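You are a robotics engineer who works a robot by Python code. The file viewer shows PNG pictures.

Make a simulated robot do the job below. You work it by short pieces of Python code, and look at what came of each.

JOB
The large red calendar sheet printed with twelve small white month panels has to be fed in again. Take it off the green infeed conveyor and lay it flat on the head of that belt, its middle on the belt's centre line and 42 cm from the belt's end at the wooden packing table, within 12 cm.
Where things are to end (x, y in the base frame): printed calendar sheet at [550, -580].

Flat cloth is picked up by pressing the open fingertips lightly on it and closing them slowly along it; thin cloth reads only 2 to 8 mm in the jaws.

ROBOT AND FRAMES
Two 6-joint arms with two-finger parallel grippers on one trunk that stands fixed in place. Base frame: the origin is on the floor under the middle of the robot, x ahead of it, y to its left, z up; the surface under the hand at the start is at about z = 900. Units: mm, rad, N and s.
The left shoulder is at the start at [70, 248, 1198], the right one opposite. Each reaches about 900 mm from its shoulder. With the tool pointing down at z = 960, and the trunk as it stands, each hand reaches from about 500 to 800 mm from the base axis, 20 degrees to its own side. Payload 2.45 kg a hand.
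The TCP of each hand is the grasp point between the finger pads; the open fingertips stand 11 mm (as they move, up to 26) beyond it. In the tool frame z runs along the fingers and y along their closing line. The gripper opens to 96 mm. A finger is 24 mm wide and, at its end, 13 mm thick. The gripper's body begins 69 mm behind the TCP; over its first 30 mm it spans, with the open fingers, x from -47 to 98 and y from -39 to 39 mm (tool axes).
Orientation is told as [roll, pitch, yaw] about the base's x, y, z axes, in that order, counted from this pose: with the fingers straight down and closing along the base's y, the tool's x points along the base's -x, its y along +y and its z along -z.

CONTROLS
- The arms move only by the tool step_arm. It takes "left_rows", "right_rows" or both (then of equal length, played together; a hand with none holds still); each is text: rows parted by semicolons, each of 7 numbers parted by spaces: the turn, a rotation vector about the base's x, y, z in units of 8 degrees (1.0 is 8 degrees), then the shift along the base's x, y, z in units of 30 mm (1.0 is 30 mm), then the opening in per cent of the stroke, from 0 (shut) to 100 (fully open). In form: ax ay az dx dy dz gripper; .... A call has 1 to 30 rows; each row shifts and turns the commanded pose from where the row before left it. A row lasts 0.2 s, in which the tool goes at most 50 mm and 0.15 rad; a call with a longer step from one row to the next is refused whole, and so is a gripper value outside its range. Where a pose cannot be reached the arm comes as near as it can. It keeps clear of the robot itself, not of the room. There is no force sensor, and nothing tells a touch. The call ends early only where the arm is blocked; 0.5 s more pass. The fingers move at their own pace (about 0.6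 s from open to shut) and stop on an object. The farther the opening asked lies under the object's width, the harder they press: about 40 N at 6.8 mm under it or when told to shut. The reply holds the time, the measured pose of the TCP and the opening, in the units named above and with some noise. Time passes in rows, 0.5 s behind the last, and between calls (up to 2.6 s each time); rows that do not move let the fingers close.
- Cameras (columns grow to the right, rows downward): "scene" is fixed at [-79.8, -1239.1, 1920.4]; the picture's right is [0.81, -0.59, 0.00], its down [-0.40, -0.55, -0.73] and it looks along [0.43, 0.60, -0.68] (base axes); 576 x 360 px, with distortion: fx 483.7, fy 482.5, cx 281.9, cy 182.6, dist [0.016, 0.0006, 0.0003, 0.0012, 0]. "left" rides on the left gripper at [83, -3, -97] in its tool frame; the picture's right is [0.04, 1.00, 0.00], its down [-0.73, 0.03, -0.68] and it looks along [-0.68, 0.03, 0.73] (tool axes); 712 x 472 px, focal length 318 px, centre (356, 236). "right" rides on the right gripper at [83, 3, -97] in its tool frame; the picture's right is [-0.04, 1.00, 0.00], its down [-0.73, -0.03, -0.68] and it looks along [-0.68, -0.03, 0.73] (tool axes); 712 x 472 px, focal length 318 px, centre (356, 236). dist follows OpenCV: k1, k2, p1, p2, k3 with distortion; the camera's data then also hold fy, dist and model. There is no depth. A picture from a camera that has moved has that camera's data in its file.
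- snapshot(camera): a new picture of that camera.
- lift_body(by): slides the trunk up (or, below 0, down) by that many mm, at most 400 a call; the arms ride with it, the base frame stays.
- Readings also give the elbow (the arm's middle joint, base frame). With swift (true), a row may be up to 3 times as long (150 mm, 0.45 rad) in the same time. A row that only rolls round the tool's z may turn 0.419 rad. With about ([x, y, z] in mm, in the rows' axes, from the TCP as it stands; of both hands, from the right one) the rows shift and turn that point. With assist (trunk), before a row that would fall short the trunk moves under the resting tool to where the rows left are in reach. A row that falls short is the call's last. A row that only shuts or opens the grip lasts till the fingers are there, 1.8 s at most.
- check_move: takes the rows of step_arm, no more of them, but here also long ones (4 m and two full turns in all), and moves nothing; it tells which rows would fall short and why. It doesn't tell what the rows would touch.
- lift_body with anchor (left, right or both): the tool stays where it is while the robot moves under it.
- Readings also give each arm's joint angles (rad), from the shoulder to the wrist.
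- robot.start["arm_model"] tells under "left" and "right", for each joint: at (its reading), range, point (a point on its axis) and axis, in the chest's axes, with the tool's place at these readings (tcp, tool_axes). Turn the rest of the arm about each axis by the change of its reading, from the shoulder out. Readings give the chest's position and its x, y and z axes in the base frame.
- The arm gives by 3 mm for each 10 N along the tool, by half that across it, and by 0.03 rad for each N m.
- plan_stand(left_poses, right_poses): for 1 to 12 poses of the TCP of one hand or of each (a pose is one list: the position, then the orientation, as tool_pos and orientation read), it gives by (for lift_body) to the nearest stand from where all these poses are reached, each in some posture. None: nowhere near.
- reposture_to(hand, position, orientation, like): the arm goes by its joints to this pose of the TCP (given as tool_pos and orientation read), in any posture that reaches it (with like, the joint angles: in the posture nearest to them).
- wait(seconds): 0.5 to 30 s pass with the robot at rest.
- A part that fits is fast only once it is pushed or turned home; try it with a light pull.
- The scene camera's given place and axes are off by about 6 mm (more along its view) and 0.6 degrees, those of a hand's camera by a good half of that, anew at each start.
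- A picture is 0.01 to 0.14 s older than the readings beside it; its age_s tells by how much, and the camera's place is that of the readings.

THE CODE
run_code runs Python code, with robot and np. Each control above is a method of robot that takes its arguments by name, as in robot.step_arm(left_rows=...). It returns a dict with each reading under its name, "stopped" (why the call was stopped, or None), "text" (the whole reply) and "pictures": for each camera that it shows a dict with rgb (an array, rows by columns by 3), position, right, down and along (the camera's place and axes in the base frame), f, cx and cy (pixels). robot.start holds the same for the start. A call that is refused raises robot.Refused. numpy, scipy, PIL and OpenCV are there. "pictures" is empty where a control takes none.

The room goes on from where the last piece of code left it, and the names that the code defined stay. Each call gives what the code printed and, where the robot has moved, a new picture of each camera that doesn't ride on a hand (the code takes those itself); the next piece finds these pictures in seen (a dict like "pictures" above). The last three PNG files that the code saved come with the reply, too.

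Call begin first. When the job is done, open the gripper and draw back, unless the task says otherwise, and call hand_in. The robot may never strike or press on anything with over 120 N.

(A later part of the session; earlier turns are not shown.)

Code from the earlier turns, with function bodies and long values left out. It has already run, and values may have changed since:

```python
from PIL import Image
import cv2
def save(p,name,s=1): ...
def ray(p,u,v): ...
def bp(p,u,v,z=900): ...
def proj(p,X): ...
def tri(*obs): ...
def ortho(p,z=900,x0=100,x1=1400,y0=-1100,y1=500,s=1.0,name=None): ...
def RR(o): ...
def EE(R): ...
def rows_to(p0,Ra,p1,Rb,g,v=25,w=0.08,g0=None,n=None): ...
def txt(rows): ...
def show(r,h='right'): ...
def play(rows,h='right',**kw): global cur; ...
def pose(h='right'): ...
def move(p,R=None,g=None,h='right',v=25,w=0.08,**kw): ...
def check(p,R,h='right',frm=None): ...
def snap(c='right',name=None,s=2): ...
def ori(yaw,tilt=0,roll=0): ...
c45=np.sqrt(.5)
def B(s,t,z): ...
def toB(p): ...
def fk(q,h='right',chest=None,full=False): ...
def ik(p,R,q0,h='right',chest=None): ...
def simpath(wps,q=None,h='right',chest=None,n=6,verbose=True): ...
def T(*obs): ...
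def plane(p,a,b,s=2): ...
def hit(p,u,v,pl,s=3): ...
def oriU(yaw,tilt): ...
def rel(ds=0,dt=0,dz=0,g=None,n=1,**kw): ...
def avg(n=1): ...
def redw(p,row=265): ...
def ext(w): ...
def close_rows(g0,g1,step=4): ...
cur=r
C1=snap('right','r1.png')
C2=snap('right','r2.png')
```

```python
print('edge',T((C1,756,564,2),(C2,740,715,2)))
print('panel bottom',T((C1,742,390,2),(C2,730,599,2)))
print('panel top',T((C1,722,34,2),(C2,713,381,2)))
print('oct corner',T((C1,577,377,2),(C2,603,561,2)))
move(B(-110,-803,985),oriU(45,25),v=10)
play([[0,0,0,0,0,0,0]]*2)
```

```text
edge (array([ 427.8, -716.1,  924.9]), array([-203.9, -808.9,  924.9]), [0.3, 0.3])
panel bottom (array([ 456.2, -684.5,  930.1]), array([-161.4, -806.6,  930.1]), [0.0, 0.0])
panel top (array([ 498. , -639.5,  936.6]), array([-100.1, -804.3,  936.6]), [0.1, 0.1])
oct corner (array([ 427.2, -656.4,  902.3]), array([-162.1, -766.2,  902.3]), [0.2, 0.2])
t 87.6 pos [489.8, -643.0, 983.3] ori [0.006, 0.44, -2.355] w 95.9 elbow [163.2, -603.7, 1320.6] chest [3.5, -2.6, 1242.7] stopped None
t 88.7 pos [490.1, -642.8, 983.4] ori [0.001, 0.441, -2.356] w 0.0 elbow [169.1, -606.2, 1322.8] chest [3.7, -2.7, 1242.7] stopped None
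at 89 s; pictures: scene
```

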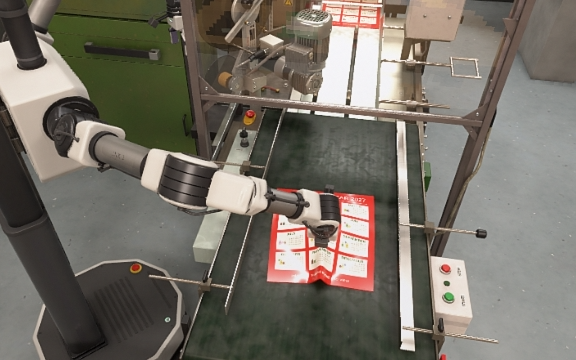

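```python
move(B(-112,-805,966),oriU(45,25),v=8)
move(B(-112,-805,945),oriU(45,25),v=3)
C3=snap('right','r1.png')
move(B(-112,-805,932.5),oriU(45,25),v=2.5)
C4=snap('right','r2.png')
S3=snap('scene','s.png',3)
```

```text
t 89.7 pos [490.8, -649.6, 966.6] ori [-0.001, 0.432, -2.356] w 0.0 elbow [180.7, -601.7, 1322.0] chest [3.9, -2.7, 1242.7] stopped None
t 91.8 pos [488.9, -649.3, 945.5] ori [-0.001, 0.432, -2.358] w 0.0 elbow [197.8, -594.8, 1316.5] chest [3.5, -2.3, 1242.7] stopped None
t 93.4 pos [489.4, -648.3, 932.9] ori [-0.002, 0.441, -2.358] w 0.0 elbow [207.9, -589.6, 1311.8] chest [3.2, -2.4, 1242.7] stopped None
at 93 s; pictures: scene, r1.png, r2.png, s.png
```

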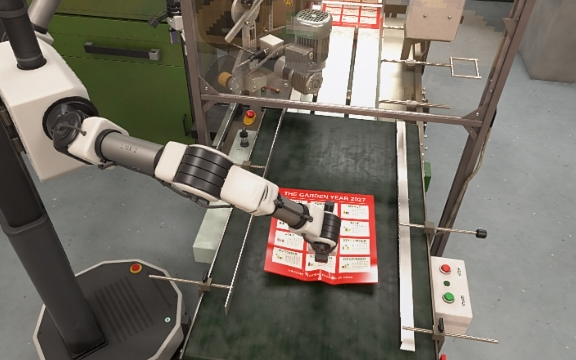

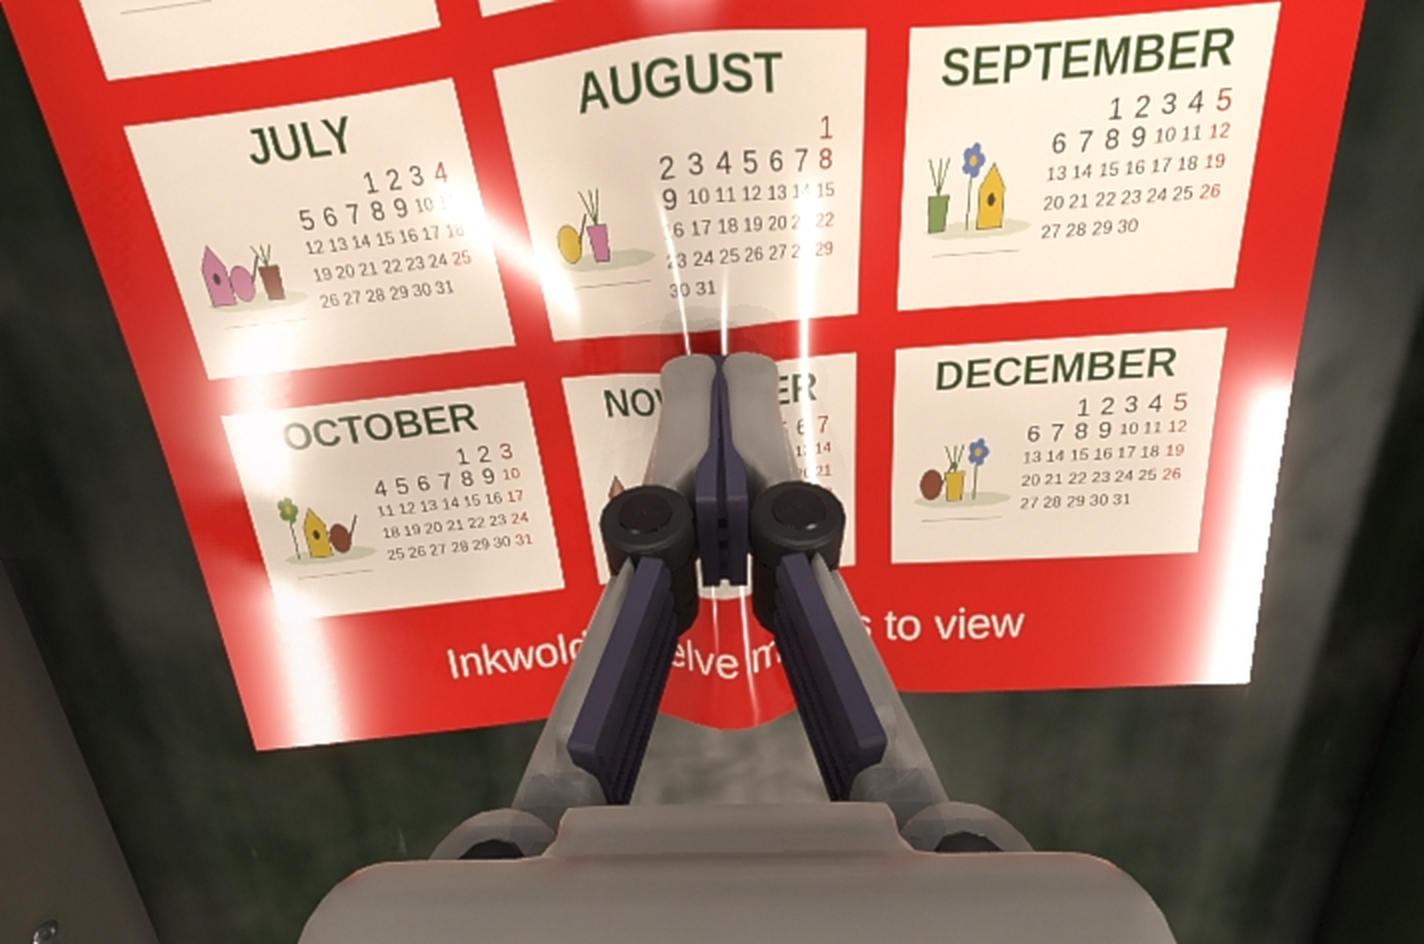

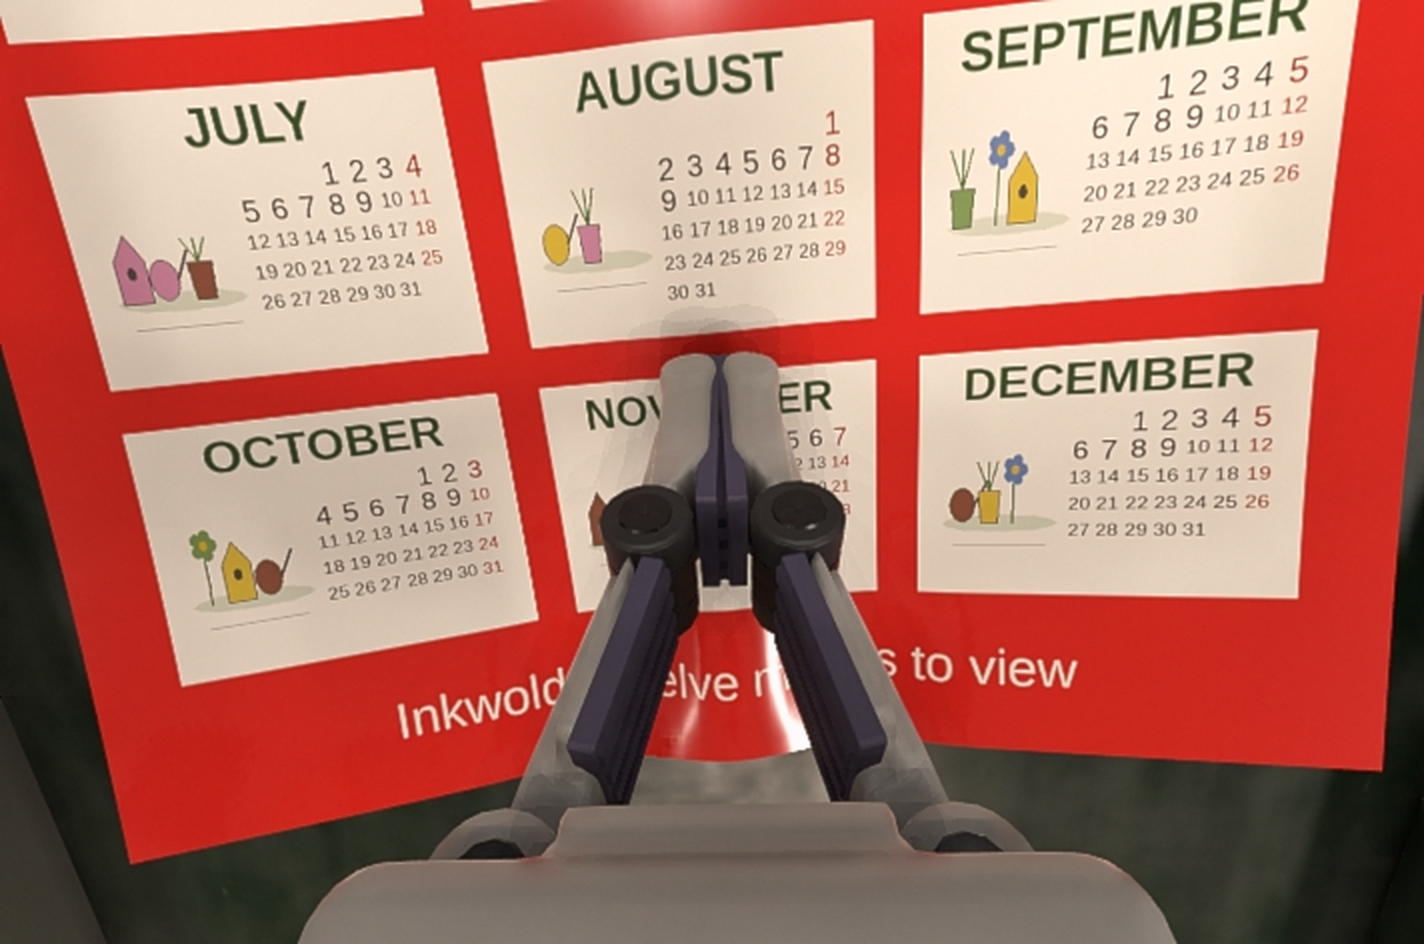

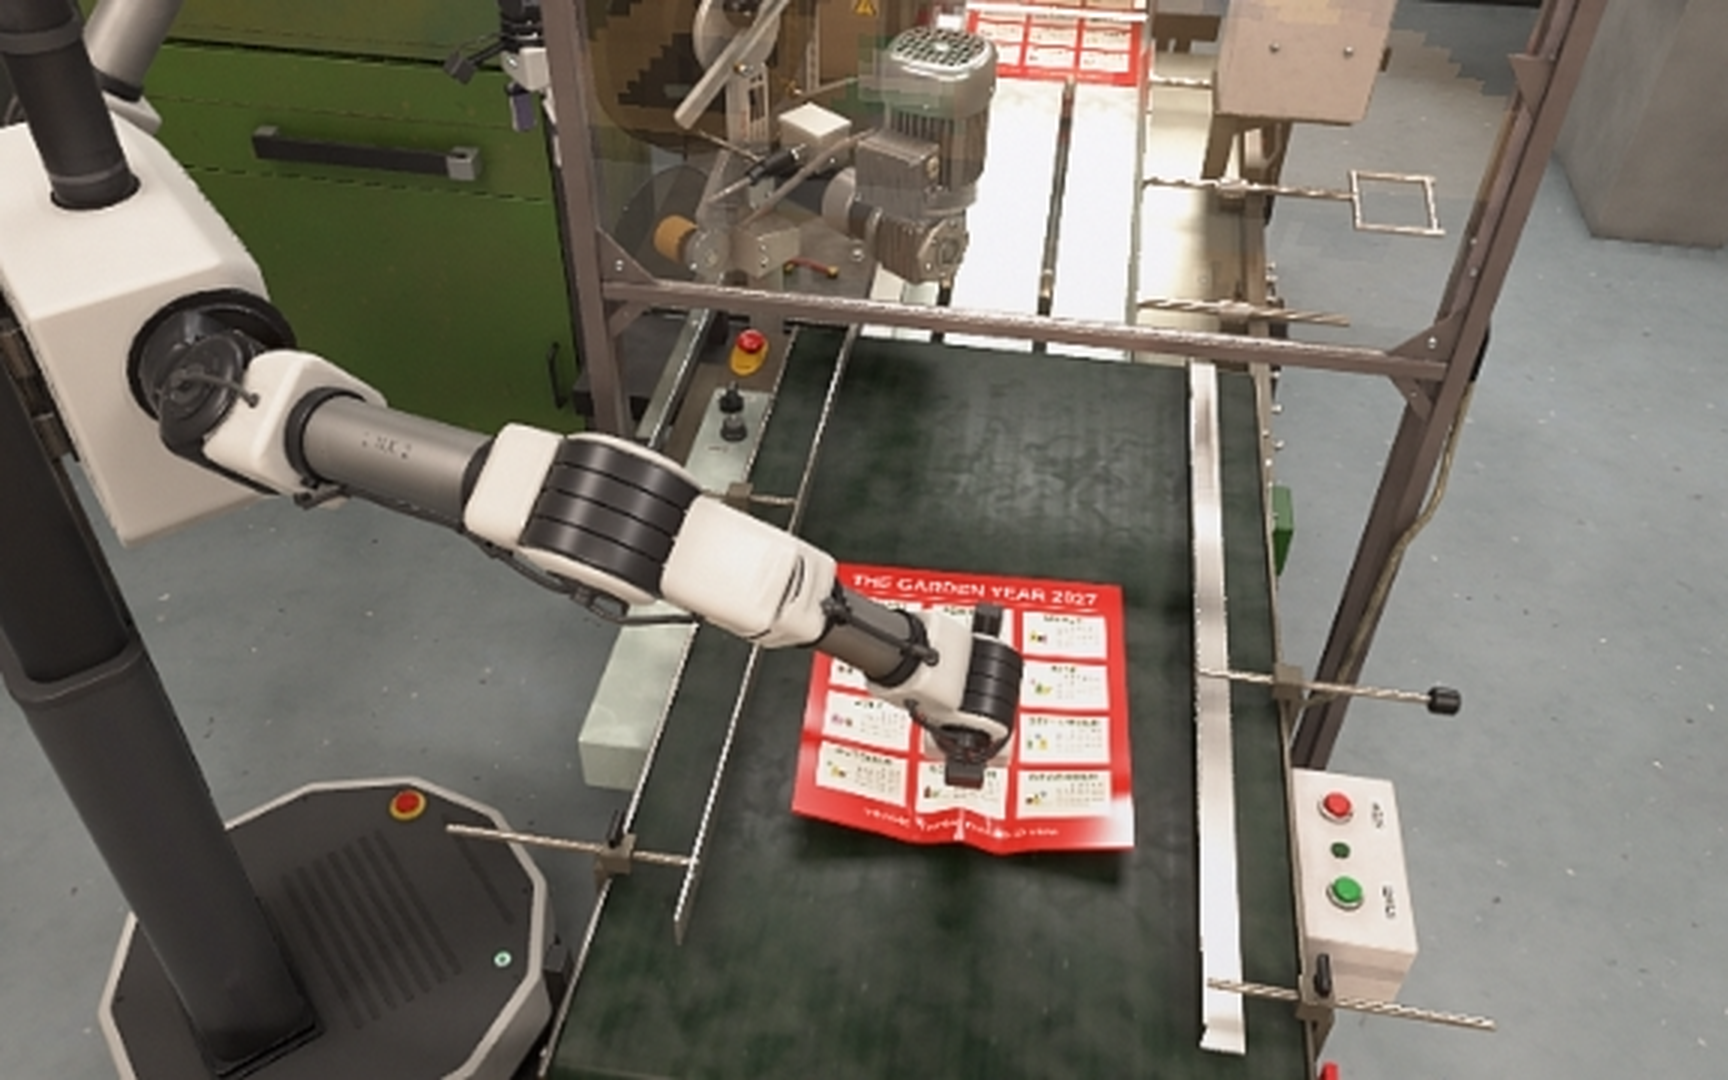

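```python
cur=robot.wait(seconds=3)
C5=snap('right','r1.png')
move(B(-112,-805,975),oriU(45,25),v=5)
cur=robot.wait(seconds=1)
C6=snap('right','r2.png')
S3=snap('scene','s.png',3)
```

```text
t 98.7 pos [491.3, -649.1, 973.1] ori [0.005, 0.438, -2.346] w 0.0 elbow [179.0, -600.8, 1323.1] chest [3.6, -2.7, 1242.7] stopped None
at 100 s; pictures: scene, r1.png, r2.png, s.png
```

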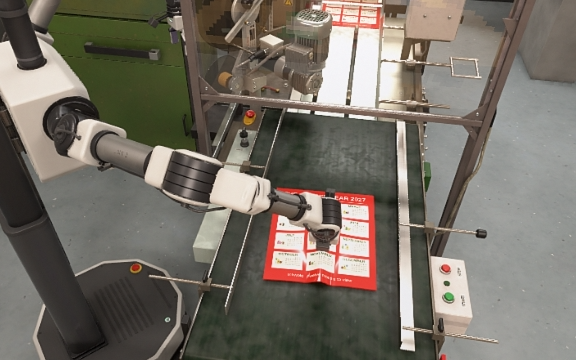

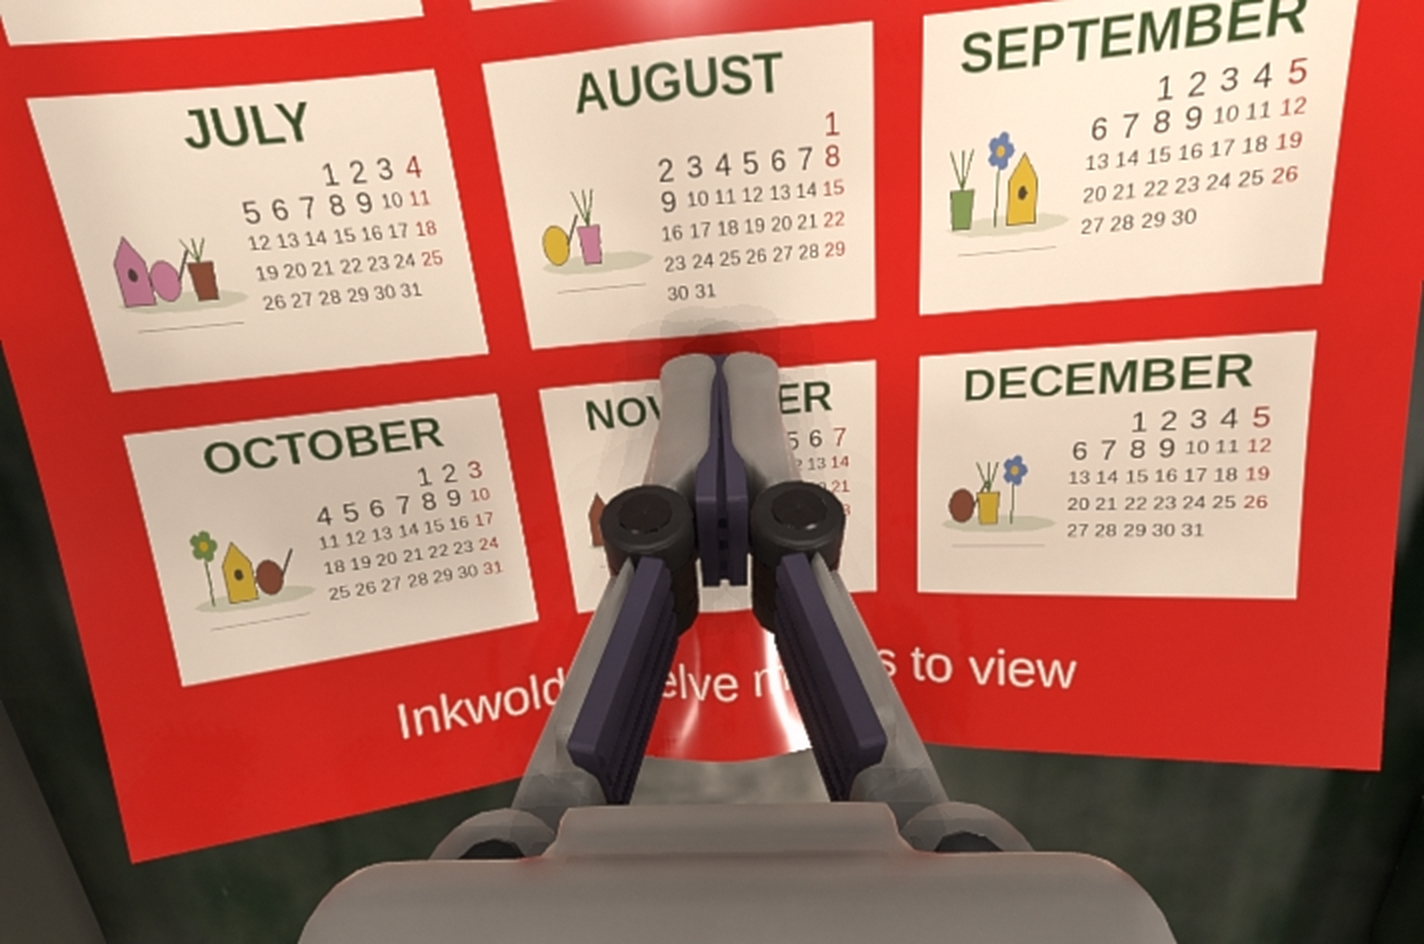

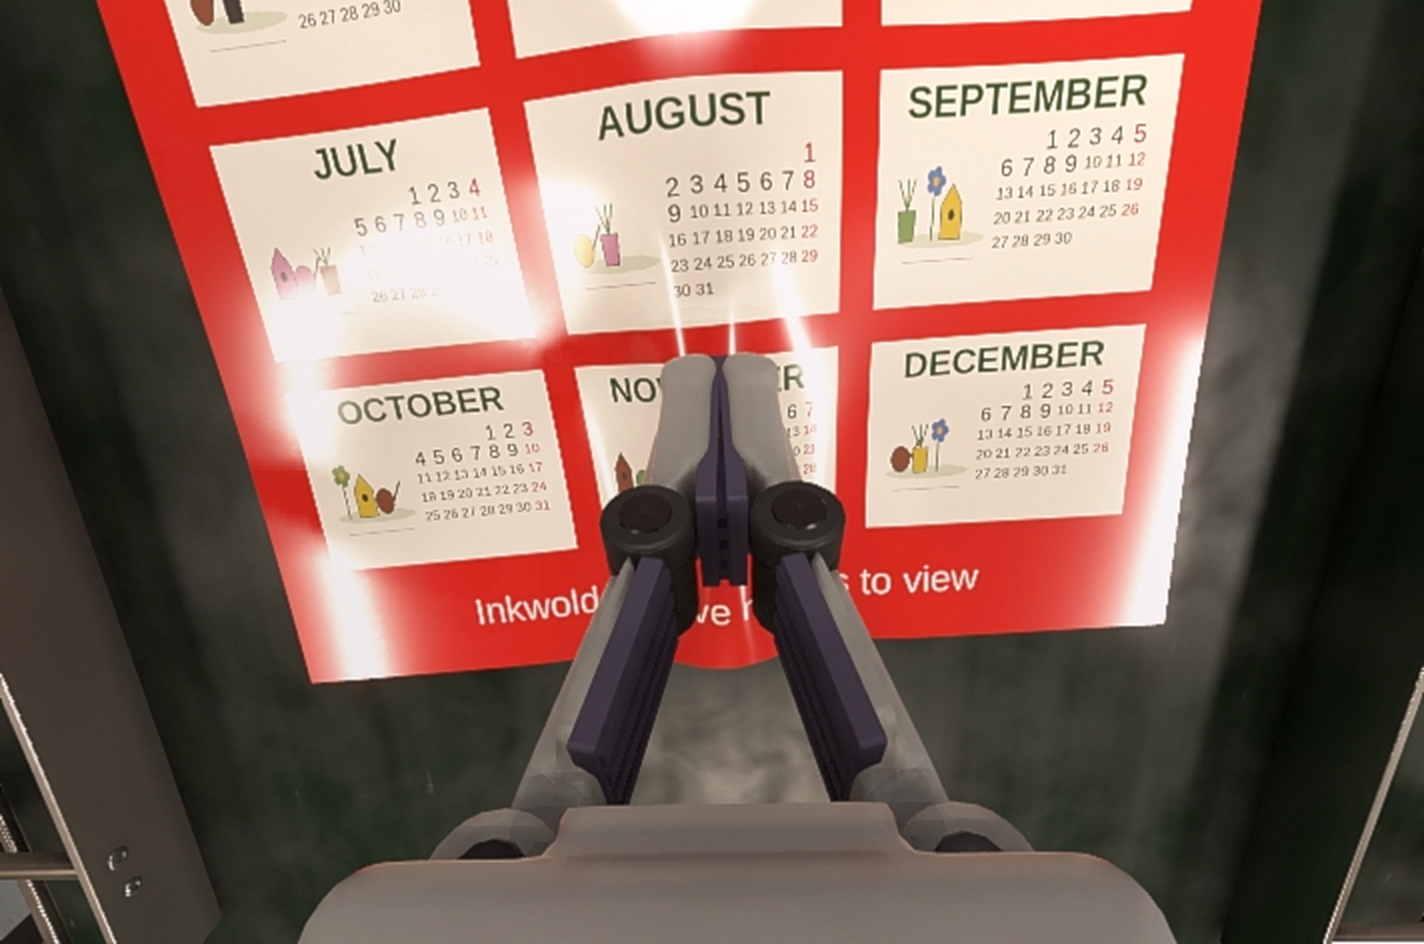

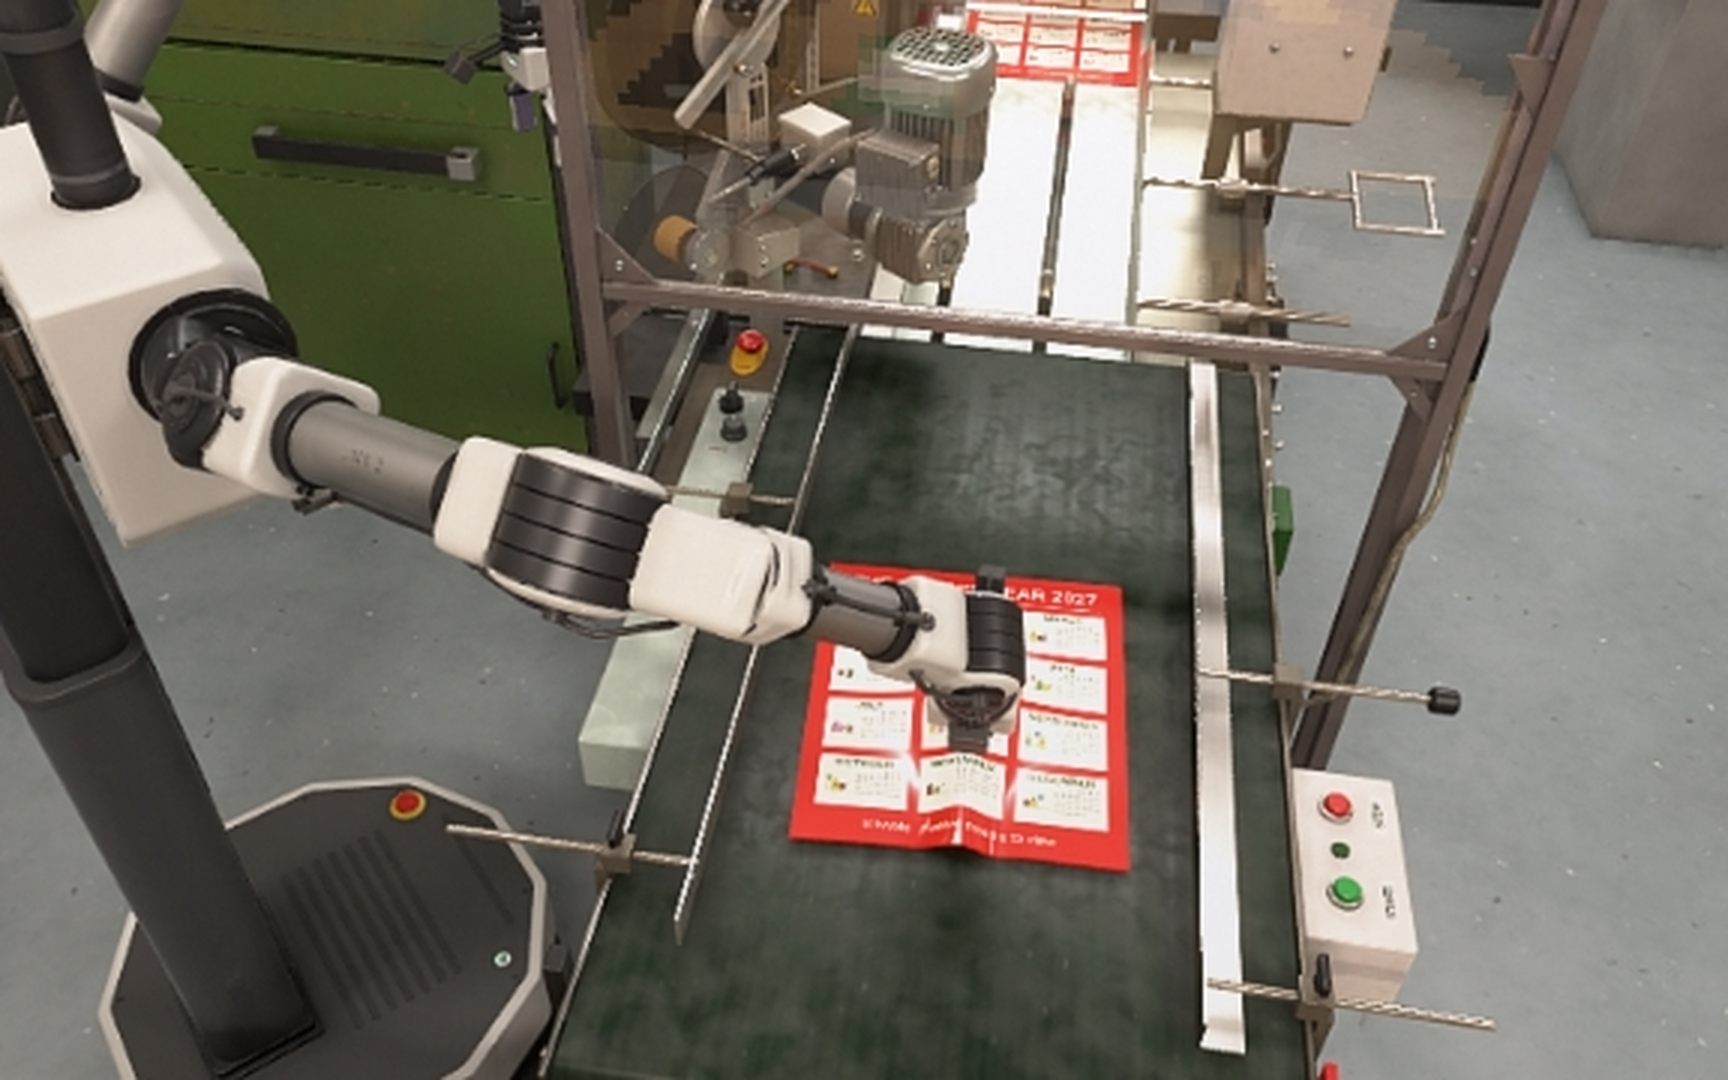

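```python
move(B(-184,-808,960),oriU(45,25),v=10)
move(B(-184,-808,945),oriU(45,25),v=4)
move(B(-184,-808,931),oriU(45,25),v=2.5)
cur=robot.wait(seconds=2)
C7=snap('right','r1.png')
S4=snap('scene')
move(B(-184,-808,965),oriU(45,25),v=5)
play([[0,0,0,0,0,0,100]]*2)
C8=snap('right','r2.png')
move(B(-110,-808,970),oriU(45,25),v=10)
C9=snap('right')
S3=snap('scene')
Image.fromarray(np.hstack([cv2.resize(x['rgb'][170:310,240:400],None,fx=5,fy=5,interpolation=cv2.INTER_CUBIC) for x in (S4,S3)])).save('s.png')
```

```text
t 102.4 pos [441.4, -701.2, 961.4] ori [0.003, 0.438, -2.355] w 0.0 elbow [125.2, -619.0, 1275.9] chest [3.3, -2.9, 1242.7] stopped None
t 103.8 pos [441.3, -700.8, 945.8] ori [-0.001, 0.438, -2.356] w 0.0 elbow [143.2, -616.9, 1283.6] chest [3.4, -2.7, 1242.7] stopped None
t 105.2 pos [440.7, -702.5, 931.2] ori [0.001, 0.438, -2.356] w 0.0 elbow [158.2, -611.3, 1286.4] chest [3.8, -2.4, 1244.0] stopped None
t 109.4 pos [441.6, -700.7, 964.7] ori [-0.009, 0.428, -2.362] w 0.0 elbow [130.2, -619.5, 1282.4] chest [3.4, -3.5, 1243.6] stopped None
t 110.6 pos [441.6, -700.7, 964.2] ori [-0.006, 0.43, -2.361] w 95.9 elbow [129.9, -618.5, 1279.7] chest [3.4, -3.5, 1243.6] stopped None
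t 113.2 pos [494.2, -650.3, 970.0] ori [-0.002, 0.438, -2.356] w 95.9 elbow [185.5, -596.1, 1322.0] chest [3.8, -3.2, 1243.6] stopped None
at 113 s; pictures: scene, r1.png, r2.png, s.png
```

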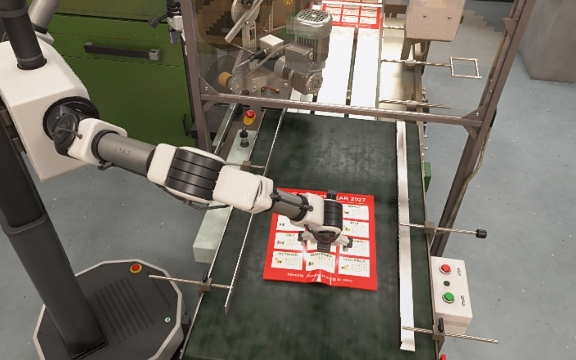

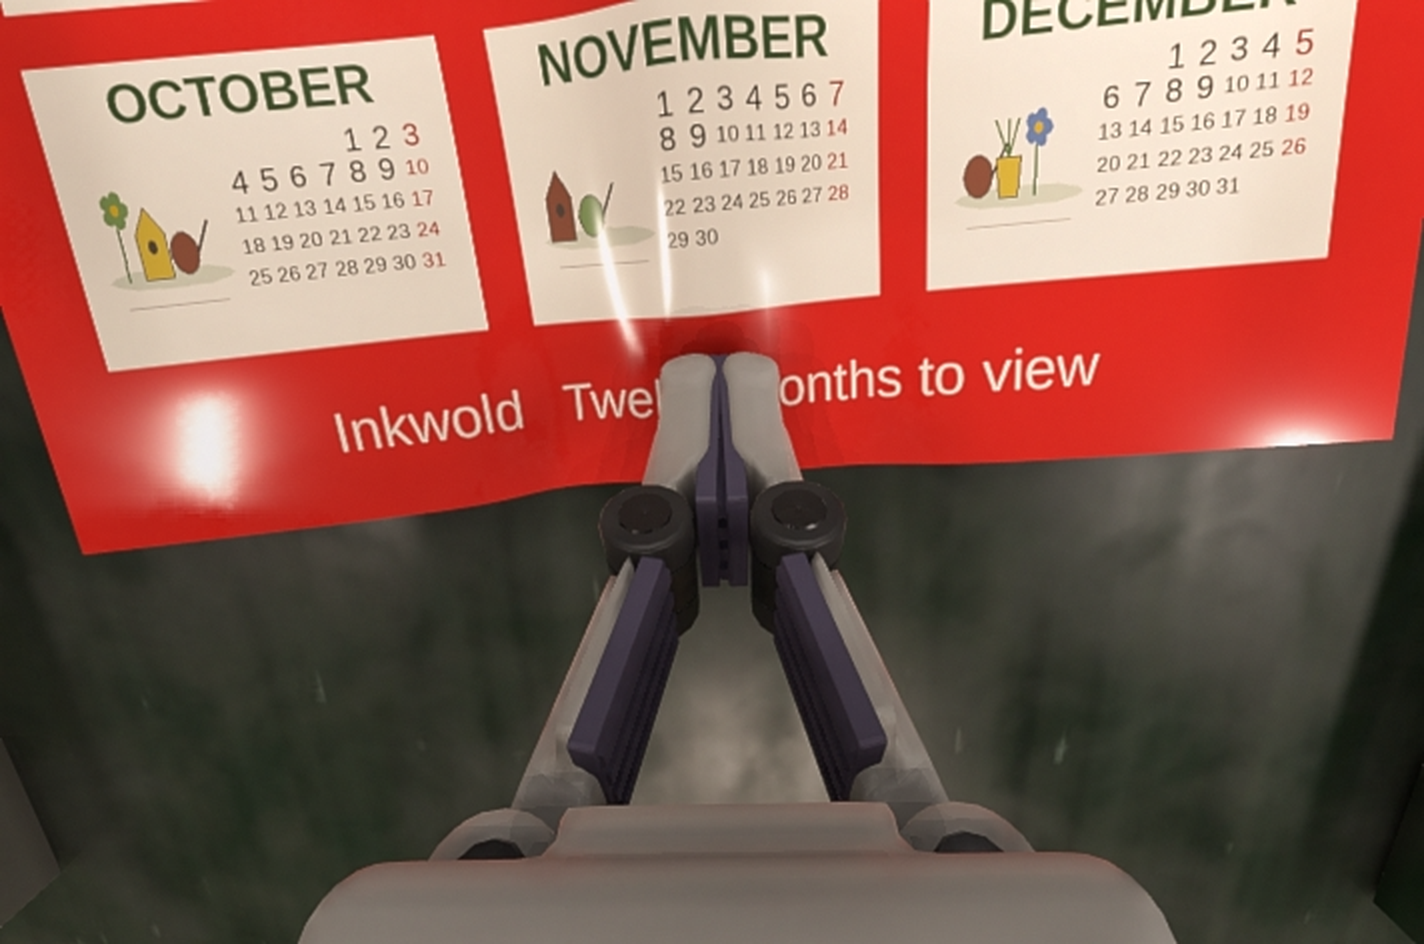

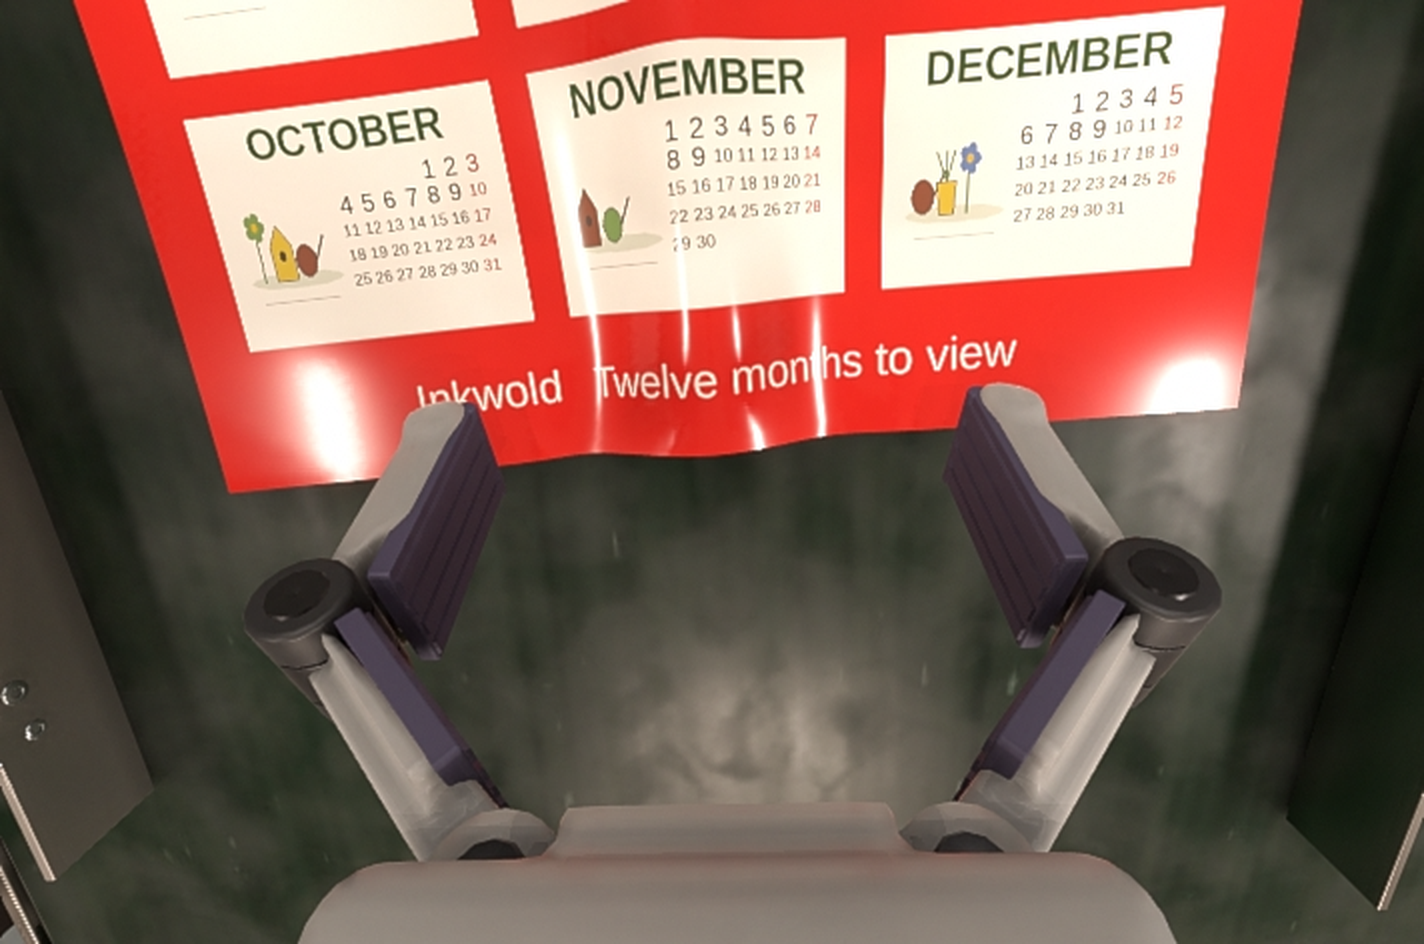

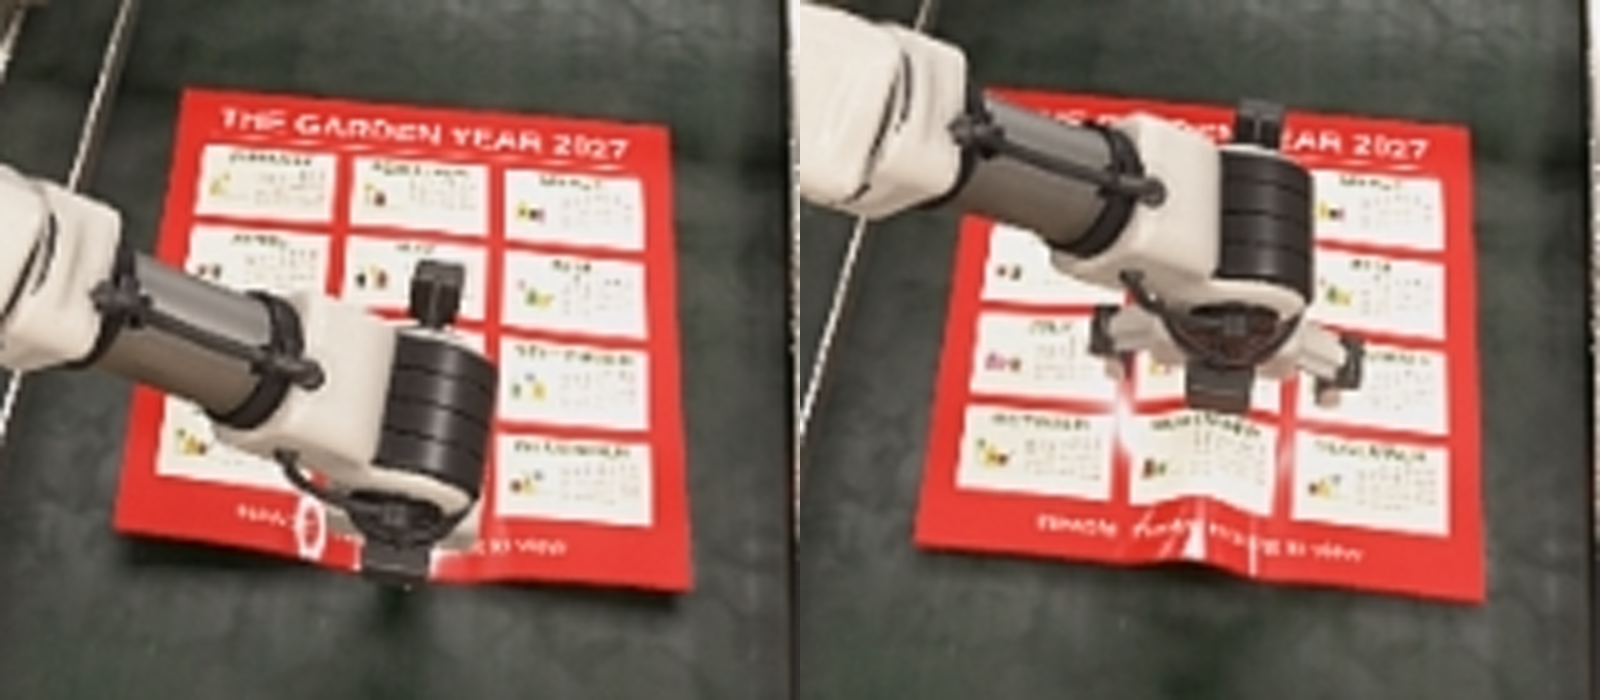

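```python
save(C9,'r1.png',2)
def heights(Pa,Pb,zs=np.arange(896,945,1.0),s0=-200,s1=-60,t0=-950,t1=-650,win=17):
    ss=np.arange(s1,s0,-1.);ts=np.arange(t1,t0,-1.);Tt,Ss=np.meshgrid(ts,ss);best=[];
    def g(p,z):
        uv=proj(p,np.stack([(Ss-Tt)*c45,(Ss+Tt)*c45,np.full_like(Ss,z)],-1)).astype(np.float32)
        return cv2.remap(p['rgb'][...,1].astype(np.float32),uv[...,0],uv[...,1],cv2.INTER_LINEAR)
    bl=lambda a:cv2.blur(a,(win,win))
    for z in zs:
        a,b=g(Pa,z),g(Pb,z);ma,mb=bl(a),bl(b)
        best.append((bl(a*b)-ma*mb)/np.sqrt((bl(a*a)-ma**2+20)*(bl(b*b)-mb**2+20)))
    best=np.array(best);Z=zs[best.argmax(0)];Q=best.max(0)
    print('      ',' '.join('%4d'%t for t in ts[10::15]))
    for i in range(5,len(ss),10):
        print('%5d '%ss[i],' '.join(('%4d'%(Z[i,j]-900) if Q[i,j]>.85 else '   .') for j in range(10,len(ts),15)))
heights(C8,C9)
```

```text
-660 -675 -690 -705 -720 -735 -750 -765 -780 -795 -810 -825 -840 -855 -870 -885 -900 -915 -930 -945
  -65     .    .    .    .    .    .    .    .    .    .    .    .    .    .    .    .    .    .    .    .
  -75     .    .    .    .    .    .    .    .    .    .    .    .    .    .    .    .    .    .    .    .
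  -85    -4    .    .    .    .    .    .    .    .    .    .    .    .    .    .    .    .    .    .    .
  -95     .   16    .    6    6    7    .    .    .    .    .    .    .    7    6    5    4    5    5    .
 -105     .    .    .    6    6    6    7    9   12    .    .    .   10    6    5    .    .    .    5    .
 -115    -4    3    .    .    .    .    2    5    .    .    .    .   13   -3    6    .    .    .    4   44
 -125    -4    6   30   44    .    .    7    7    9    .    .    .    8   -4    6    .    .    .    5   43
 -135    -4   12   30    .    .    .    7    5    9    .    .    .   10   -4    5    .    .    .    7   44
 -145    -4    6    .    .    .    .   -4    4    9    .    .    .    5   -4    .    .    .    .    .   44
 -155    -4    .    .    .    .    .    9    8   11   17   20   14    8    7    7    .    .    .    .    .
 -165     .    .    .    .    .    .    9    8   11   17   19    .    8    8    .    .    .    .    .    .
 -175     .    .    .    .    .   11   11   10    .    .    .    .    8    8    .    .    .    .    .   44
 -185     .    .    .    .    .    .   11   10    .    .    .    .    9    8    .    .    .    .    .    .
 -195     .    .    .    .    .    .    .    .    .    .    .    .   10    .    .    .    .    .    .    .
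at 113 s; pictures: r1.png
```

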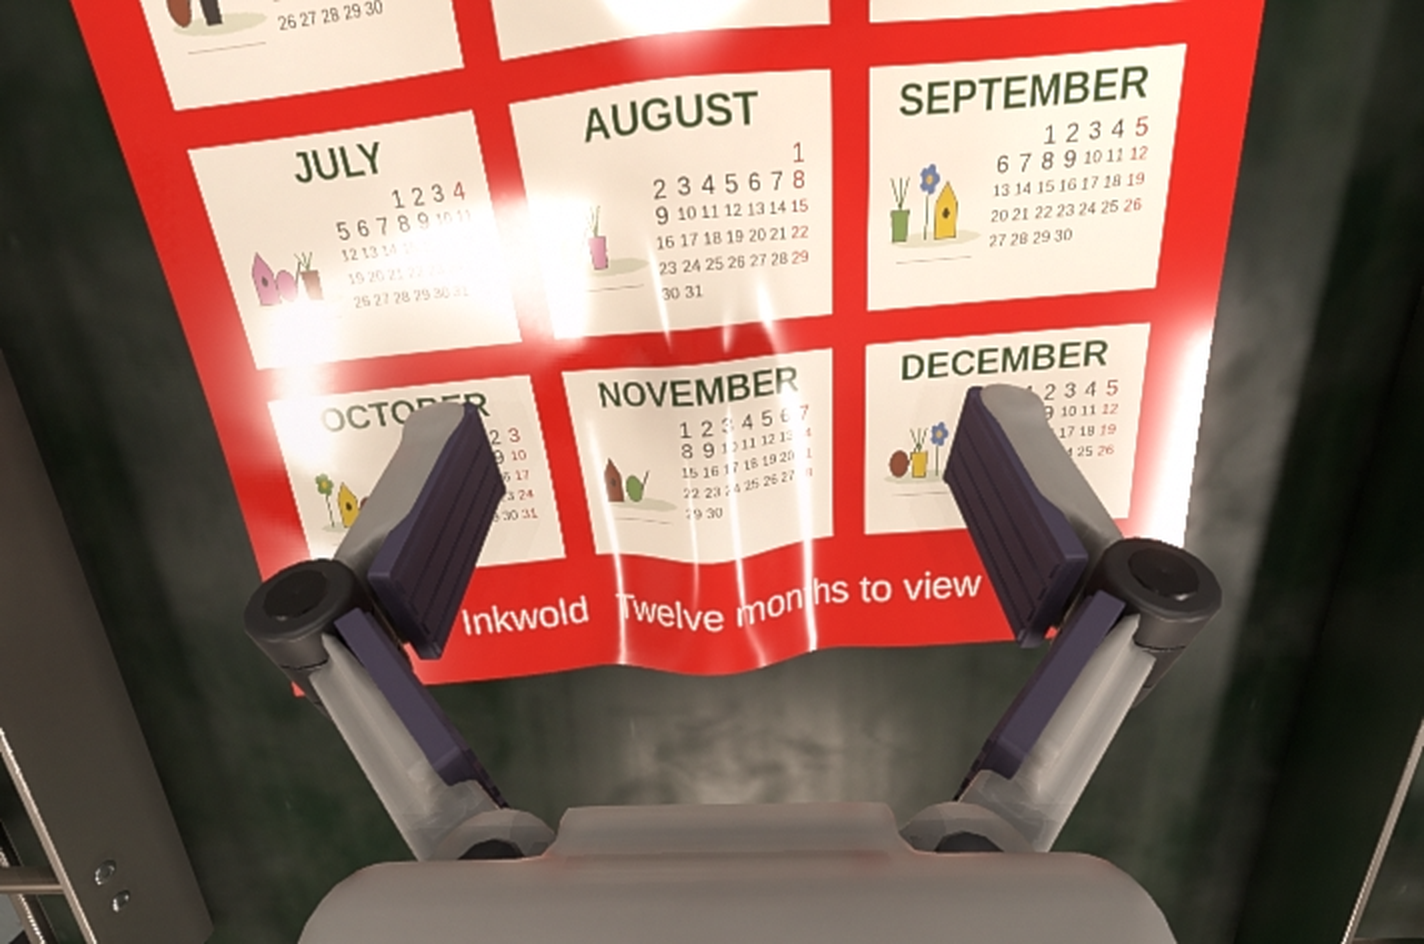

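```python
play([[0,0,0,0,0,0,0]]*2)
for s_,t_ in [(-80,-803),(-125,-805),(-160,-806),(-186,-806)]:
    move(B(s_,t_,953),oriU(45,25),v=10)
    move(B(s_,t_,936),oriU(45,25),v=4)
    move(B(s_,t_,928.5),oriU(45,25),v=2.5)
    cur=robot.wait(seconds=1)
    rel(dz=26,n=4)
move(B(-184,-808,965),oriU(45,25),v=5)
play([[0,0,0,0,0,0,100]]*2)
C8=snap('right','r1.png')
move(B(-110,-808,970),oriU(45,25),v=10)
C9=snap('right','r2.png')
heights(C8,C9)
```

```text
t 114.4 pos [494.3, -650.5, 969.9] ori [-0.002, 0.438, -2.356] w 0.2 elbow [185.5, -596.1, 1322.0] chest [4.4, -3.5, 1244.2] stopped None
t 115.6 pos [510.5, -624.6, 953.4] ori [-0.002, 0.436, -2.356] w 0.2 elbow [213.6, -583.7, 1330.8] chest [4.8, -3.2, 1244.2] stopped None
t 117.0 pos [510.8, -624.9, 935.6] ori [0.007, 0.438, -2.355] w 0.2 elbow [225.6, -579.9, 1322.5] chest [4.4, -3.1, 1244.2] stopped None
t 117.8 pos [509.7, -625.0, 930.9] ori [0.002, 0.437, -2.357] w 0.2 elbow [230.7, -579.4, 1321.4] chest [4.0, -2.0, 1244.2] stopped None
t 120.0 pos [510.0, -624.6, 954.0] ori [0.001, 0.436, -2.356] w 0.2 elbow [214.6, -585.2, 1329.9] chest [4.4, -2.5, 1243.6] stopped None
t 121.5 pos [481.6, -657.8, 951.0] ori [0.001, 0.436, -2.356] w 0.2 elbow [180.5, -599.1, 1314.9] chest [4.2, -2.8, 1243.6] stopped None
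t 122.7 pos [482.0, -657.2, 936.9] ori [0.001, 0.436, -2.356] w 0.2 elbow [190.9, -597.2, 1310.5] chest [4.3, -2.5, 1243.6] stopped None
t 123.8 pos [480.6, -657.4, 930.4] ori [0.003, 0.437, -2.356] w 0.2 elbow [193.6, -597.7, 1305.4] chest [4.2, -2.2, 1243.7] stopped None
t 126.0 pos [481.0, -657.4, 955.3] ori [0.0, 0.435, -2.353] w 0.2 elbow [176.3, -603.5, 1314.4] chest [3.3, -2.5, 1243.9] stopped None
t 127.4 pos [455.8, -683.7, 953.3] ori [-0.002, 0.439, -2.364] w 0.2 elbow [149.7, -613.3, 1294.0] chest [3.0, -2.6, 1243.9] stopped None
t 128.8 pos [457.4, -683.0, 937.2] ori [-0.003, 0.431, -2.357] w 0.2 elbow [168.6, -608.5, 1298.2] chest [4.5, -2.2, 1244.0] stopped None
t 129.8 pos [456.1, -683.1, 929.6] ori [0.006, 0.437, -2.353] w 0.2 elbow [167.3, -611.5, 1294.4] chest [2.3, -0.3, 1243.8] stopped None
t 132.1 pos [456.0, -682.7, 951.7] ori [0.004, 0.437, -2.353] w 0.2 elbow [146.9, -612.1, 1291.8] chest [4.2, -1.7, 1243.6] stopped None
t 133.7 pos [439.0, -700.9, 953.7] ori [0.004, 0.439, -2.354] w 0.2 elbow [127.0, -620.8, 1278.9] chest [4.1, -1.9, 1243.6] stopped None
t 134.9 pos [438.3, -701.2, 936.2] ori [-0.009, 0.438, -2.359] w 0.2 elbow [149.2, -612.1, 1283.5] chest [4.2, -1.6, 1243.6] stopped None
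t 136.0 pos [438.4, -700.7, 929.8] ori [0.003, 0.431, -2.353] w 0.2 elbow [152.4, -613.5, 1286.4] chest [3.3, -1.1, 1243.1] stopped None
t 138.1 pos [437.4, -702.6, 953.6] ori [0.002, 0.431, -2.352] w 0.2 elbow [127.4, -618.7, 1278.8] chest [3.8, -3.3, 1242.3] stopped None
t 139.0 pos [441.4, -699.9, 966.1] ori [-0.003, 0.44, -2.364] w 0.2 elbow [121.6, -619.5, 1274.0] chest [3.8, -3.4, 1242.3] stopped None
t 140.1 pos [441.4, -701.3, 965.7] ori [0.002, 0.44, -2.363] w 96.0 elbow [121.6, -618.3, 1272.6] chest [3.9, -3.4, 1242.3] stopped None
t 143.0 pos [493.1, -648.0, 969.4] ori [-0.002, 0.437, -2.353] w 96.0 elbow [185.0, -598.3, 1323.5] chest [4.3, -3.2, 1242.3] stopped None
       -660 -675 -690 -705 -720 -735 -750 -765 -780 -795 -810 -825 -840 -855 -870 -885 -900 -915 -930 -945
  -65     .    .    .    .    .    .    .    .    .    .    .    .    .    .    .    .    .    .    .    .
  -75     .    .    .    .    .    .    .    .    .    .    .    .    .    .    .    .    .    .    .    .
  -85    -2    .    .    .    .    .    .    .    .    .    .    .    .    .    .    .    .    .    .    .
  -95     .    9    9    8    8    8    8    .    .    .    .    .    9    .    .    .    .    8    9    .
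 -105     .    .   10    9    8    8    8    .    .    .    .    .    9    .    .    .    .    .    .    .
 -115     .    .    .    .    .    .    0   19    .    .    .    .   -3   -4    .    .    .    .    .    .
 -125     .    .    .    .    .    .   -2   17    .    .    .    .   -3    .    .    .    .    .    .   44
 -135     .    .    .    .    .    .   -4    .    .    .    .    .    7    .    .    .    .    .    .   -4
 -145     .    .    .    .    .    .   -4    9    .    .    .    .    0   -4    .    .    .    .    .   -4
 -155     .    .    .    .    .    .   12   10   13   18   19    .   10   10   11    .    .    .    .    .
 -165    -4    .    .    .    .    .   12   10    .    .    .    .    .    .    .    .    .    .    .   44
 -175    30   44    .    .    .    .    .    .    .    .    .    .    .    .    .    .   44   32    .   44
 -185    28    .    .   37    .    .    .    .    .    .    .    .    .    .    .    .    .    .    .    .
 -195    26    .   19    .    .    .    .    .    .    .    .    .    0    .    .    .    .    .    .    .
at 143 s; pictures: scene, r1.png, r2.png
```

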